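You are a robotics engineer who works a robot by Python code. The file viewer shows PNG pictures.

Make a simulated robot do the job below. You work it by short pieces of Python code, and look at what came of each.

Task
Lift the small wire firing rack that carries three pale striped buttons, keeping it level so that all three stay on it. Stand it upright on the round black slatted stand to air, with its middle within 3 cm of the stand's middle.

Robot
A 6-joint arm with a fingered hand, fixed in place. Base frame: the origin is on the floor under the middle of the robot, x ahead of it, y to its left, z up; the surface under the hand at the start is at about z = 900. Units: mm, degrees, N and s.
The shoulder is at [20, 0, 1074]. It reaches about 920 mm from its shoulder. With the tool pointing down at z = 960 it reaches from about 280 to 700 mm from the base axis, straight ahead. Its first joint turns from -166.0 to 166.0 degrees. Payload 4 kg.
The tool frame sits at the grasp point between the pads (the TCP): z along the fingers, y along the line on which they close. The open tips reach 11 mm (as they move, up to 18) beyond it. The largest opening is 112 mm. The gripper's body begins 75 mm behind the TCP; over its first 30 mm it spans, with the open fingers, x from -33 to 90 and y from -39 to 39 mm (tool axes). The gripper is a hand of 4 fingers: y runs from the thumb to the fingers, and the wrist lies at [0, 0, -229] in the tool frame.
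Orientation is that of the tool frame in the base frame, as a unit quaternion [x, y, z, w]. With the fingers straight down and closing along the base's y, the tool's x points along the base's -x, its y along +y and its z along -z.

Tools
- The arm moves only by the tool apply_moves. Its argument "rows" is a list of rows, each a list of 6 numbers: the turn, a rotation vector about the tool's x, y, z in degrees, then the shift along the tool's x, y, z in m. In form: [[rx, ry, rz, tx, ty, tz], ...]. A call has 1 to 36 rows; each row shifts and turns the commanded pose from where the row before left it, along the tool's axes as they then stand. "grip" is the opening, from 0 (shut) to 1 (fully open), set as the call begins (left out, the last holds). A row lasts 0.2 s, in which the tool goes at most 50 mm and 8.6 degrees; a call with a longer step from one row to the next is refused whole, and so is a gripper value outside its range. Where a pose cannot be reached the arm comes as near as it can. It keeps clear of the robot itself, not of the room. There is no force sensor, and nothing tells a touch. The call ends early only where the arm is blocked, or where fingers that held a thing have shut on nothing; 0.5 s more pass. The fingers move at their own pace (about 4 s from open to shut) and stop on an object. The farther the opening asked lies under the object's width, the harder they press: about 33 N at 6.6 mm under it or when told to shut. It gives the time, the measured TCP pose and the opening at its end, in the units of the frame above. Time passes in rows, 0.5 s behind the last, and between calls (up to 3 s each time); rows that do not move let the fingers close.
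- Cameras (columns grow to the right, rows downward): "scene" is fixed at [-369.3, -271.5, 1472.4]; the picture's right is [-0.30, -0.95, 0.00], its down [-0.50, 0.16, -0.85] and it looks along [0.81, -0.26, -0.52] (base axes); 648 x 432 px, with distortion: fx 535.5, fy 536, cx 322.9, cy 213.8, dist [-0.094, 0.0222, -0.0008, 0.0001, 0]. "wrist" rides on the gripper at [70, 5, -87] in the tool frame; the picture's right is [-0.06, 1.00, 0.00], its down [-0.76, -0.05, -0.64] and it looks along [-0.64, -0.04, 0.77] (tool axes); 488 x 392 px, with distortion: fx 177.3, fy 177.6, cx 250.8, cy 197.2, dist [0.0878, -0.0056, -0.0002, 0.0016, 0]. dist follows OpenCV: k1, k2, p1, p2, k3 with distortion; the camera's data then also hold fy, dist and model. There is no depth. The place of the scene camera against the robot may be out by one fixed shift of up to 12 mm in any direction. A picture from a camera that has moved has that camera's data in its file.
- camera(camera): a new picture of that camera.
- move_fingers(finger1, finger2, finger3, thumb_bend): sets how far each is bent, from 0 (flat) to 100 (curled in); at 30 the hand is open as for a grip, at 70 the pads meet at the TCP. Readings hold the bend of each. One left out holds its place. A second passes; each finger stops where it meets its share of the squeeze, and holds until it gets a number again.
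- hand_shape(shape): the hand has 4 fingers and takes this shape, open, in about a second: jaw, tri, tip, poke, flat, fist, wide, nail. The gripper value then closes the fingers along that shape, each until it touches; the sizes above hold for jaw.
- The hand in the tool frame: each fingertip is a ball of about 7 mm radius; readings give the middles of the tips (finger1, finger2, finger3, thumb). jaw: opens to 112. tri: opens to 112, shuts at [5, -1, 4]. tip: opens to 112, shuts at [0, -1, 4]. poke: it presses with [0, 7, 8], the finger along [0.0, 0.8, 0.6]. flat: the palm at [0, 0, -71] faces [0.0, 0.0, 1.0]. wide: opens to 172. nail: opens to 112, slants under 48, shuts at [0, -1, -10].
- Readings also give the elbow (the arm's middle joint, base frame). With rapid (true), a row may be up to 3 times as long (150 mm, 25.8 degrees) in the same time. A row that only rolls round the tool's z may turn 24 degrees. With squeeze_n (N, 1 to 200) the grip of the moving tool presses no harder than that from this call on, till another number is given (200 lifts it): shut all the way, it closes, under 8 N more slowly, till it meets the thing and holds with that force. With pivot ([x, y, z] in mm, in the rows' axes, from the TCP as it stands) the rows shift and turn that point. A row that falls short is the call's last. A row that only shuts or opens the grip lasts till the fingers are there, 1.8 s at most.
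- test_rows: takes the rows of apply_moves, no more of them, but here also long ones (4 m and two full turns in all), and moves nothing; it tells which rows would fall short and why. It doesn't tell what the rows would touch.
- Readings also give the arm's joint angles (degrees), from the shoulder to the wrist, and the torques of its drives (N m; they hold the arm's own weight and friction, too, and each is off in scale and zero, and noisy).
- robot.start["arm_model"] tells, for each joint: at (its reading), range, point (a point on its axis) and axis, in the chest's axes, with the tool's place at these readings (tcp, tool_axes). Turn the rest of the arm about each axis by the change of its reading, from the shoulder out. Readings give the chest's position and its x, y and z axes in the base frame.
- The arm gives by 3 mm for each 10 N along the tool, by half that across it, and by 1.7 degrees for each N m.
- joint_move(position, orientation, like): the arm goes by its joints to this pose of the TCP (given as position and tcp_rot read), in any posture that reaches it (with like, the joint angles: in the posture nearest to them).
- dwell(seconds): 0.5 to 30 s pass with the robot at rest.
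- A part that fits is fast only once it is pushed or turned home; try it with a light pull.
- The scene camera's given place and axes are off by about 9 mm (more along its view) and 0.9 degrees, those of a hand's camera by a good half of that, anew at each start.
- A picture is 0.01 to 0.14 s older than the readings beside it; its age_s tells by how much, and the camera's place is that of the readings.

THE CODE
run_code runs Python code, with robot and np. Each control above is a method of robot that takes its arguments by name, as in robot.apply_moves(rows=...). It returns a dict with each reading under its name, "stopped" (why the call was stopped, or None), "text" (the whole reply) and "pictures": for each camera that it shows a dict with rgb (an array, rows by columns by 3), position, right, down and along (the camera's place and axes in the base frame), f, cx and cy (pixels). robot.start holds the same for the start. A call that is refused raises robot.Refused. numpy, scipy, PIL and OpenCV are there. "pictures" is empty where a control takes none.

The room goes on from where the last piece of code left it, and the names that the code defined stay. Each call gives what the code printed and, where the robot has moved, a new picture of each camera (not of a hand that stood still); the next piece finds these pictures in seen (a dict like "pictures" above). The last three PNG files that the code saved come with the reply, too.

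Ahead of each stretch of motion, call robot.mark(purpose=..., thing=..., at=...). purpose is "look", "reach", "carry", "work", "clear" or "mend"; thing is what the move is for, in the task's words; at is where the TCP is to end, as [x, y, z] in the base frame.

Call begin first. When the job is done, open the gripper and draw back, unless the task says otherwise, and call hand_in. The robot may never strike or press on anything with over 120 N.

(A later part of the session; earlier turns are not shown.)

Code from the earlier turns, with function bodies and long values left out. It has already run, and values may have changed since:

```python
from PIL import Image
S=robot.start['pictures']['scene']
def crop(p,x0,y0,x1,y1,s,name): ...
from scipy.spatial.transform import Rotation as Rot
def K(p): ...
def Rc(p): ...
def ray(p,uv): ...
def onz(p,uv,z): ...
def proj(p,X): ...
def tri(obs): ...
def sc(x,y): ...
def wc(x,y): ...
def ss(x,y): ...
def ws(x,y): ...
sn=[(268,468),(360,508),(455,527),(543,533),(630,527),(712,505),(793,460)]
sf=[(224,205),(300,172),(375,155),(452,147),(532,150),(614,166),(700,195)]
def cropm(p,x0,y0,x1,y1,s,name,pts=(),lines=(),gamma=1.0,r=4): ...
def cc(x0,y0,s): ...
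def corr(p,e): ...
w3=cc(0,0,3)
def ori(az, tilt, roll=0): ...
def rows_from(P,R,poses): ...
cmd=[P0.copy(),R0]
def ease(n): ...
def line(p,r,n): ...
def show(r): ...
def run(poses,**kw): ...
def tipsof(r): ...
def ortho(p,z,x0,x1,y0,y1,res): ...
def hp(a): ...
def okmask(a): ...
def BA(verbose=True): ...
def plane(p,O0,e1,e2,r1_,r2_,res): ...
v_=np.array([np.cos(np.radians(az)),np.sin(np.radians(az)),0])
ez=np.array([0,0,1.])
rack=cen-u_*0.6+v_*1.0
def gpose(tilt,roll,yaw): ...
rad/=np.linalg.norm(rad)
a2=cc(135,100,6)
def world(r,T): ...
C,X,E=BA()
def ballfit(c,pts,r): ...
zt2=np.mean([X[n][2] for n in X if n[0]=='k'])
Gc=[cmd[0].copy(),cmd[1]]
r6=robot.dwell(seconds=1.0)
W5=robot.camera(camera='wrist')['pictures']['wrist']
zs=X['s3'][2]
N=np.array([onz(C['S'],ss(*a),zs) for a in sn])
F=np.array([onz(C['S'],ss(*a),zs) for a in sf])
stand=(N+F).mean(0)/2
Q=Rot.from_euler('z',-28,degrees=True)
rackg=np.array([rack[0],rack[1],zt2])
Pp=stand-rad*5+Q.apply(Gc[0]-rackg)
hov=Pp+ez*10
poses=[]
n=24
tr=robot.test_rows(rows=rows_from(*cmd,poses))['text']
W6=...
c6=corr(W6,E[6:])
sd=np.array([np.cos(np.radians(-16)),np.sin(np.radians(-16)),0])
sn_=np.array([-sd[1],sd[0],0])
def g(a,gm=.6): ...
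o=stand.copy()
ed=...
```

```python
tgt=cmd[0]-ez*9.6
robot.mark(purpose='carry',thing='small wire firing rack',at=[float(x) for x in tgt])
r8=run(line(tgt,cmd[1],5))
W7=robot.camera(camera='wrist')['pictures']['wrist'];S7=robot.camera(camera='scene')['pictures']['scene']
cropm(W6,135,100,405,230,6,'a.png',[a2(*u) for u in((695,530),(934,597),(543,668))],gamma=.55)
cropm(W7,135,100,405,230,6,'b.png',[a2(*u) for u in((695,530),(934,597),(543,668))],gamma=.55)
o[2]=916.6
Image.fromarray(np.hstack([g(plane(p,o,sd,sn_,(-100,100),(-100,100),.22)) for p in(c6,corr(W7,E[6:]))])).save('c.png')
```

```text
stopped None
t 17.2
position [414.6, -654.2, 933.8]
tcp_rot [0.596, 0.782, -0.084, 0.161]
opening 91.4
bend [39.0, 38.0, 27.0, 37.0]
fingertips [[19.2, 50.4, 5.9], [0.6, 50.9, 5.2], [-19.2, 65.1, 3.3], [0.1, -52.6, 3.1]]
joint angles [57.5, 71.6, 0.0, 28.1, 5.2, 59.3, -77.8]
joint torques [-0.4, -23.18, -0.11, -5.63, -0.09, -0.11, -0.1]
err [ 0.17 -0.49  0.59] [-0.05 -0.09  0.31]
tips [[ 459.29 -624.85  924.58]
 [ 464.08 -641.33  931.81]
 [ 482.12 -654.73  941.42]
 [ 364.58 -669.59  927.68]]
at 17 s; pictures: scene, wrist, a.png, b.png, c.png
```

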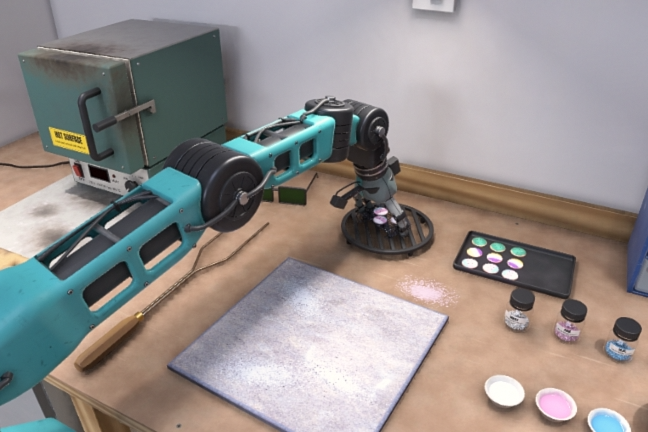

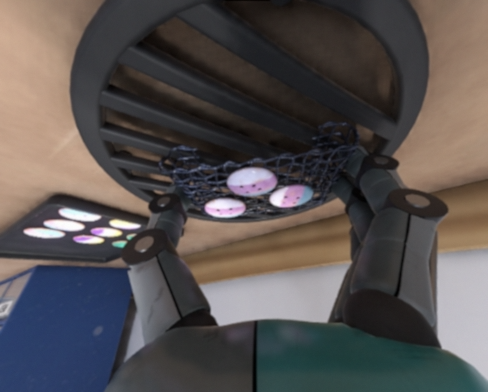

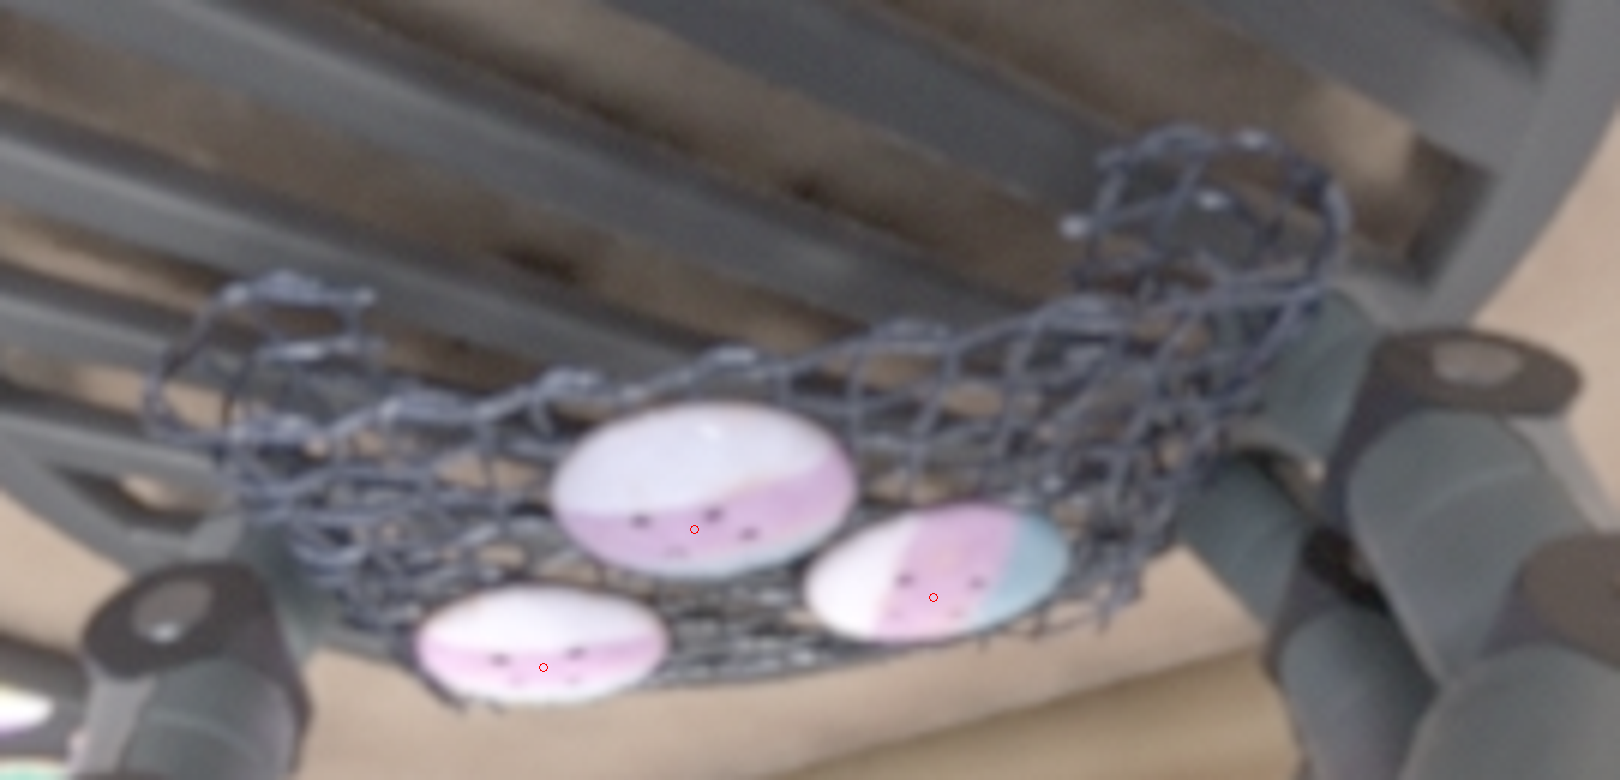

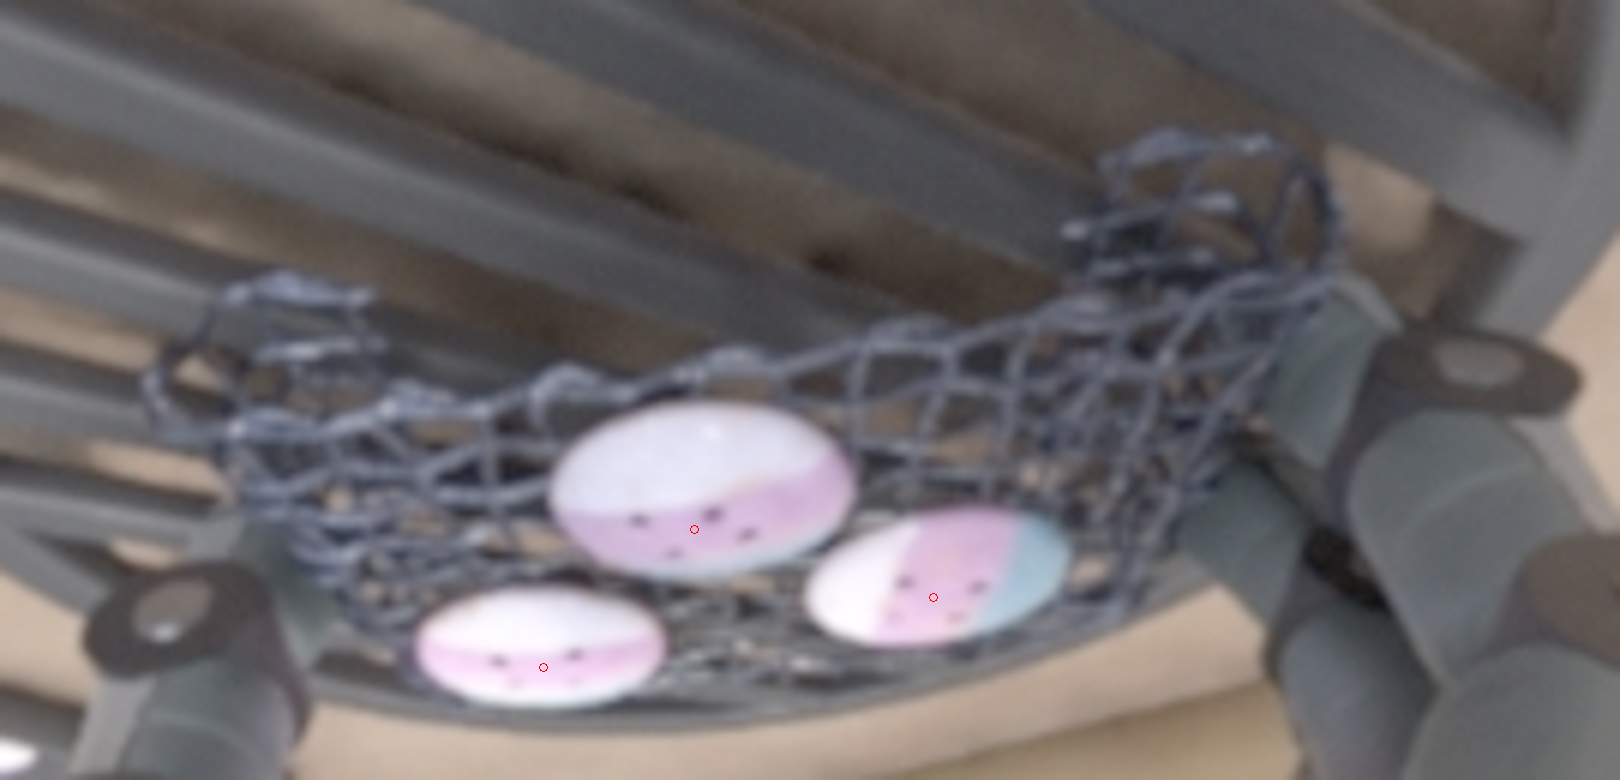

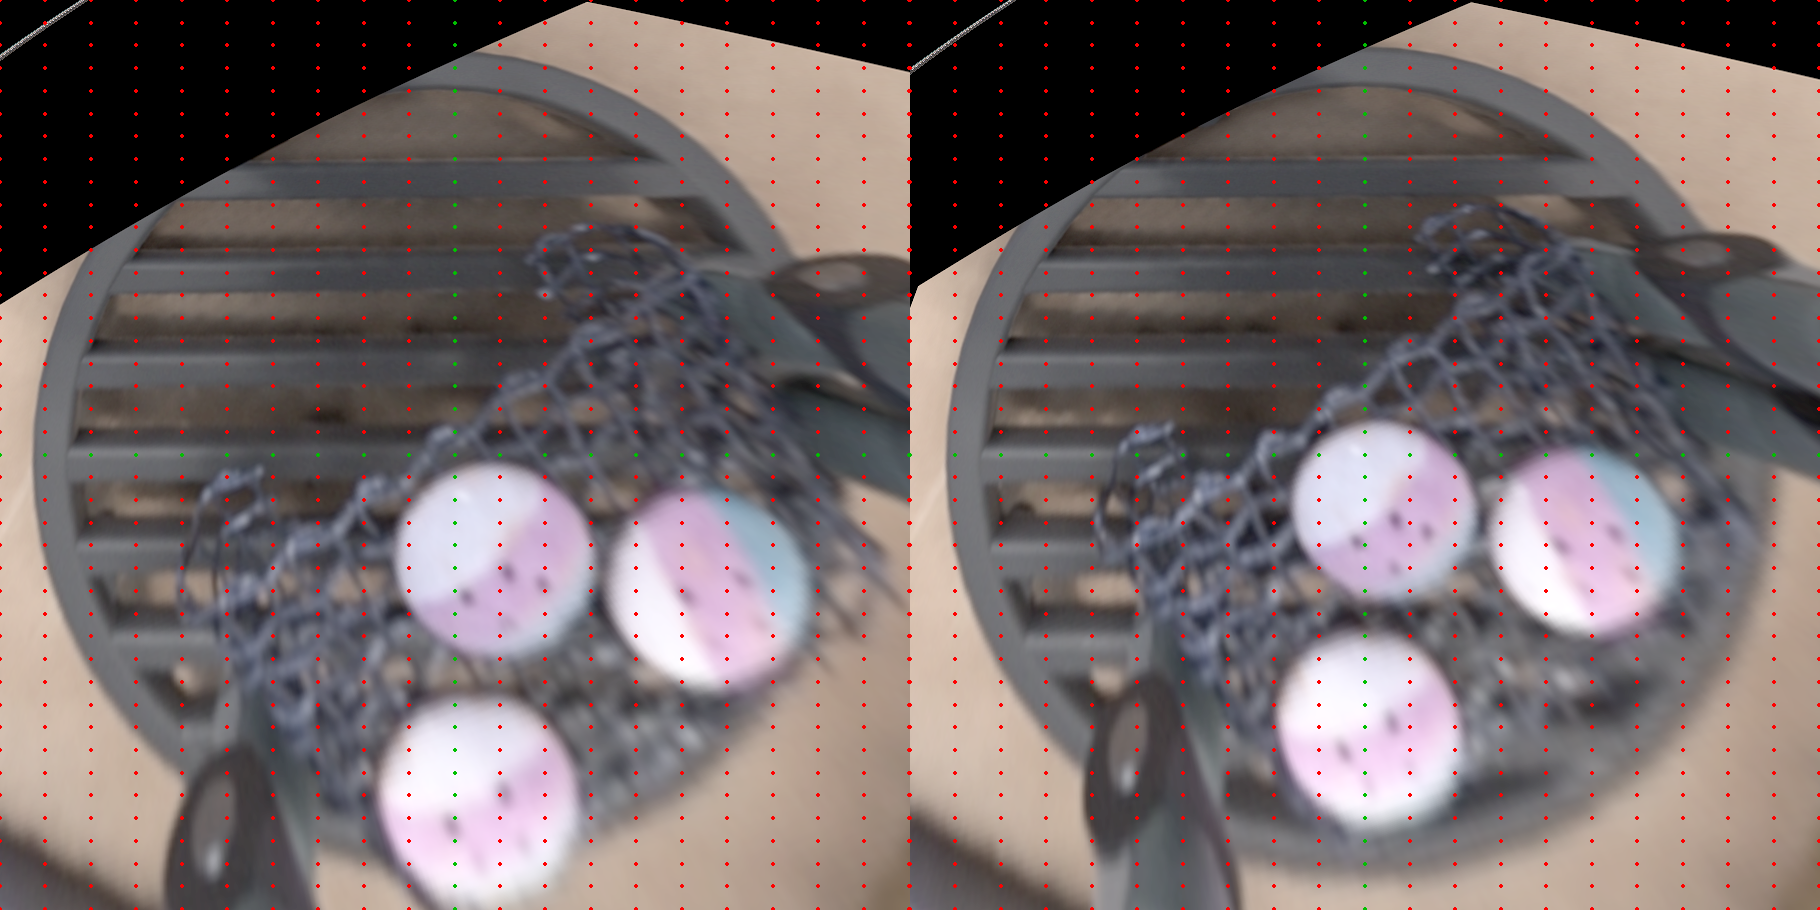

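```python
vq=Q.apply(v_)
tgt=cmd[0]+ez*130-vq*75
robot.mark(purpose='clear',thing='small wire firing rack',at=[float(x) for x in tgt])
r9=run([(cmd[0].copy(),cmd[1])],grip=1.0)
poses=line(tgt,cmd[1],10)
tr=robot.test_rows(rows=rows_from(*cmd,poses))['text'];print(tr)
if r9['opening']>106 and 'every row is in reach' in tr:
    r10=run(poses)
W8=robot.camera(camera='wrist')['pictures']['wrist'];S8=robot.camera(camera='scene')['pictures']['scene']
cropm(S8,325,180,450,275,9,'a.png',gamma=.7)
cropm(W8,130,20,370,200,5,'b.png',gamma=.7)
```

```text
stopped None
t 18.7
position [416.7, -655.3, 933.0]
tcp_rot [0.597, 0.781, -0.085, 0.161]
opening 110.9
bend [30.0, 30.0, 6.0, 31.0]
fingertips [[19.3, 63.2, 4.1], [-0.6, 62.7, 3.9], [-19.4, 84.2, -7.3], [-0.3, -63.6, 3.3]]
joint angles [57.5, 71.8, 0.0, 28.0, 5.5, 59.3, -78.0]
joint torques [-0.46, -25.65, -0.22, -5.96, 0.04, -0.38, -0.08]
err [ 2.27 -1.59 -0.21] [-0.13 -0.05  0.13]
tips [[ 473.47 -621.94  926.12]
 [ 477.64 -640.03  933.3 ]
 [ 501.02 -647.56  951.68]
 [ 356.19 -673.97  926.24]]
every row is in reach
fingertips at the last pose, as now bent (base frame): [[449.0, -551.0, 1056.0], [454.0, -568.0, 1063.0], [476.0, -576.0, 1082.0], [331.0, -602.0, 1056.0]]
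stopped None
t 21.1
position [390.2, -584.6, 1061.8]
tcp_rot [0.597, 0.781, -0.085, 0.161]
opening 110.6
bend [30.0, 30.0, 2.0, 31.0]
fingertips [[19.3, 63.2, 4.1], [-0.6, 62.7, 3.9], [-18.5, 85.7, -9.7], [-0.3, -63.6, 3.3]]
joint angles [55.7, 47.0, 0.0, 56.8, 6.1, 55.3, -76.6]
joint torques [-0.42, -20.97, -0.18, -6.26, -0.05, -0.27, -0.1]
err [-1.43 -2.34 -1.41] [-0.13 -0.05  0.13]
tips [[ 446.97 -551.24 1054.92]
 [ 451.14 -569.33 1062.1 ]
 [ 475.39 -574.86 1082.49]
 [ 329.69 -603.27 1055.04]]
at 21 s; pictures: scene, wrist, a.png, b.png
```

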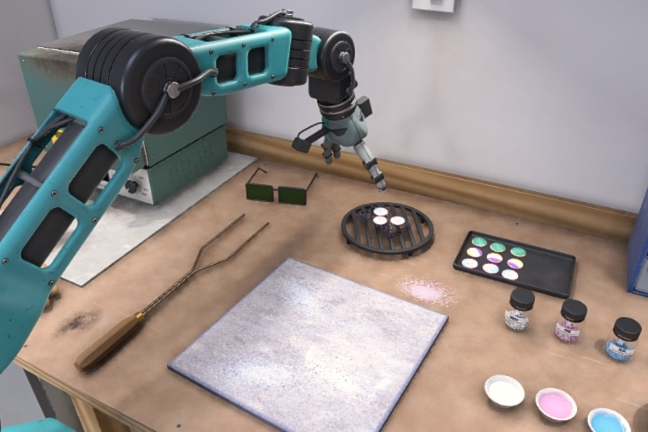

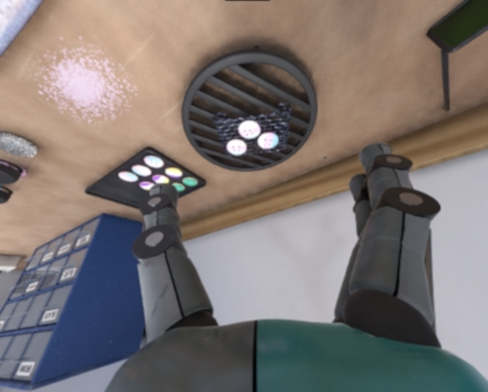

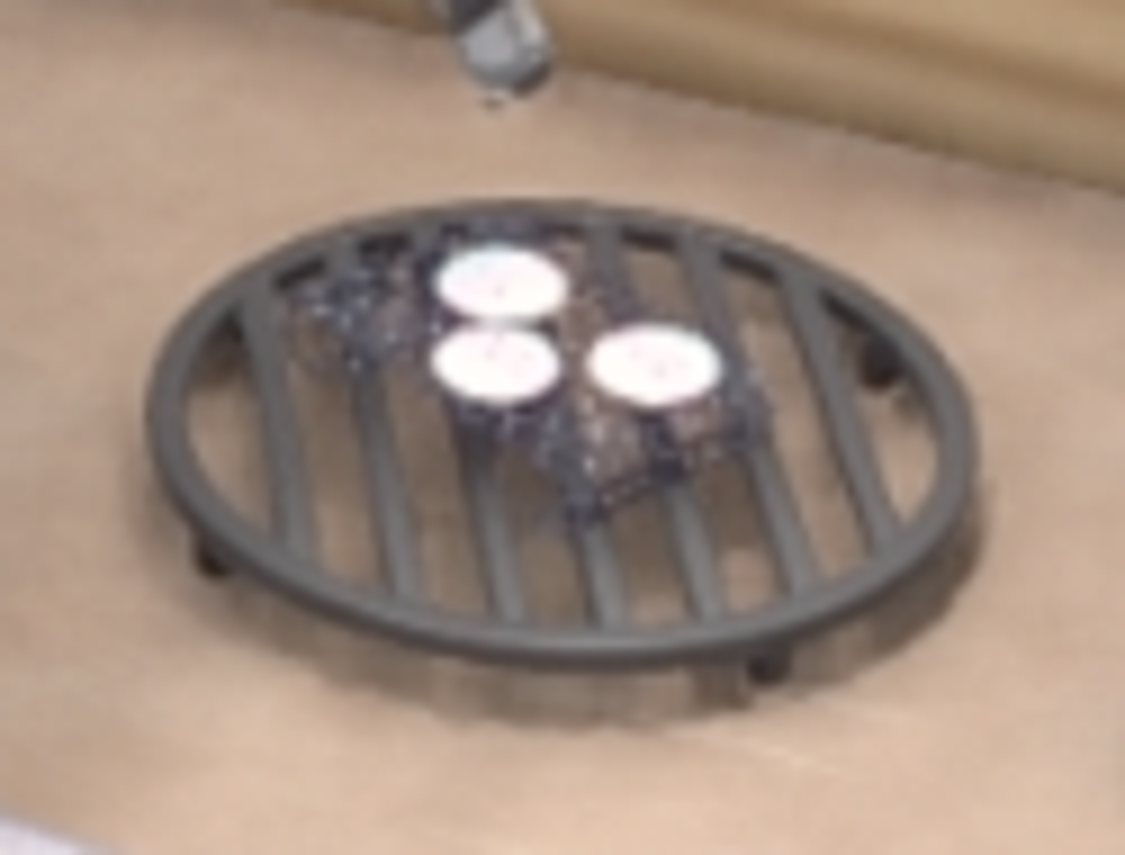

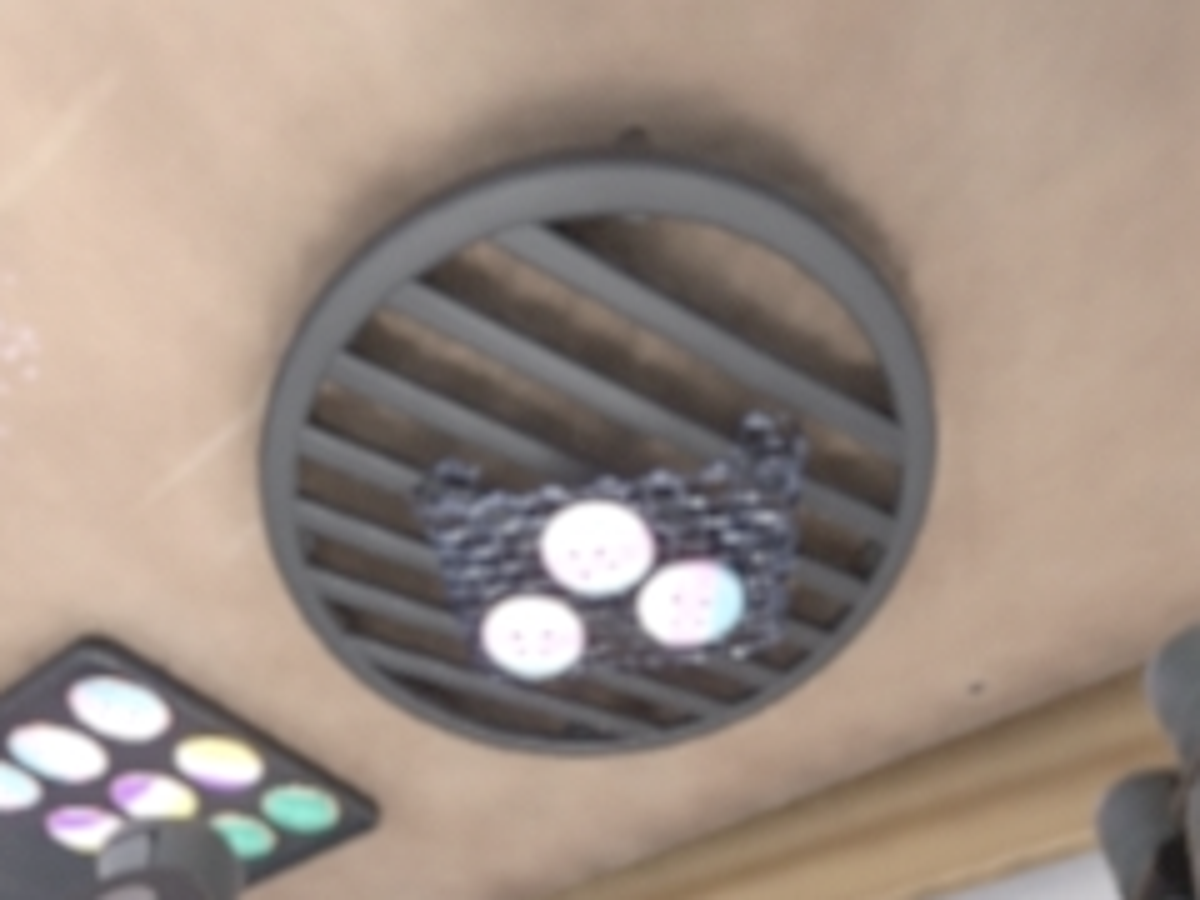

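```python
c8=corr(W8,E[6:]);sa=cc(325,180,9);wa=cc(130,20,5)
Bn=np.array([tri([(C['S'],sa(*a)),(c8,wa(*b))])[0] for a,b in[((501,283),(690,603)),((655,365),(533,637)),((496,363),(597,548))]]);print(Bn)
Bo=np.array([X[n] for n in('b1','b2','b3')])
print('spacing before/after',np.linalg.norm(Bo-np.roll(Bo,1,0),axis=1),np.linalg.norm(Bn-np.roll(Bn,1,0),axis=1))
cn=Bn.mean(0)+Q.apply(rackg-Bo.mean(0));print('rack',cn,'offset',np.linalg.norm((cn-stand)[:2]))
Image.fromarray((np.asarray(S['rgb'])/2+np.asarray(S8['rgb'])/2).astype(np.uint8)).resize((1296,864),Image.BICUBIC).save('a.png')
```

```text
[[ 435.85 -651.25  937.56]
 [ 395.79 -669.81  937.02]
 [ 407.28 -638.14  936.82]]
spacing before/after [32.24 44.44 33.95] [31.44 44.15 33.69]
rack [ 415.26 -651.28  918.09] offset 6.328892055230735
at 21 s; pictures: a.png
```

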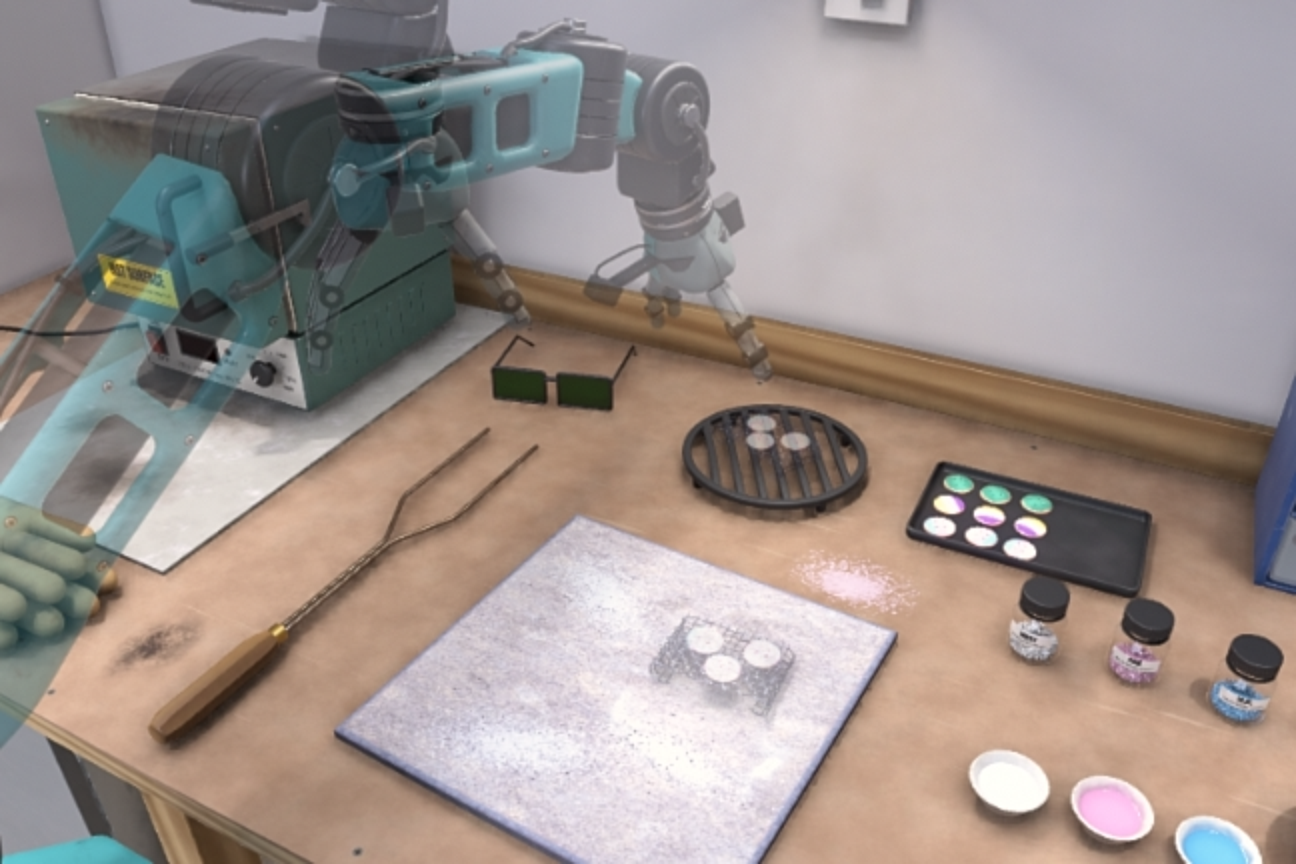

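Request:
hand_in()

```text
Handed in.
```

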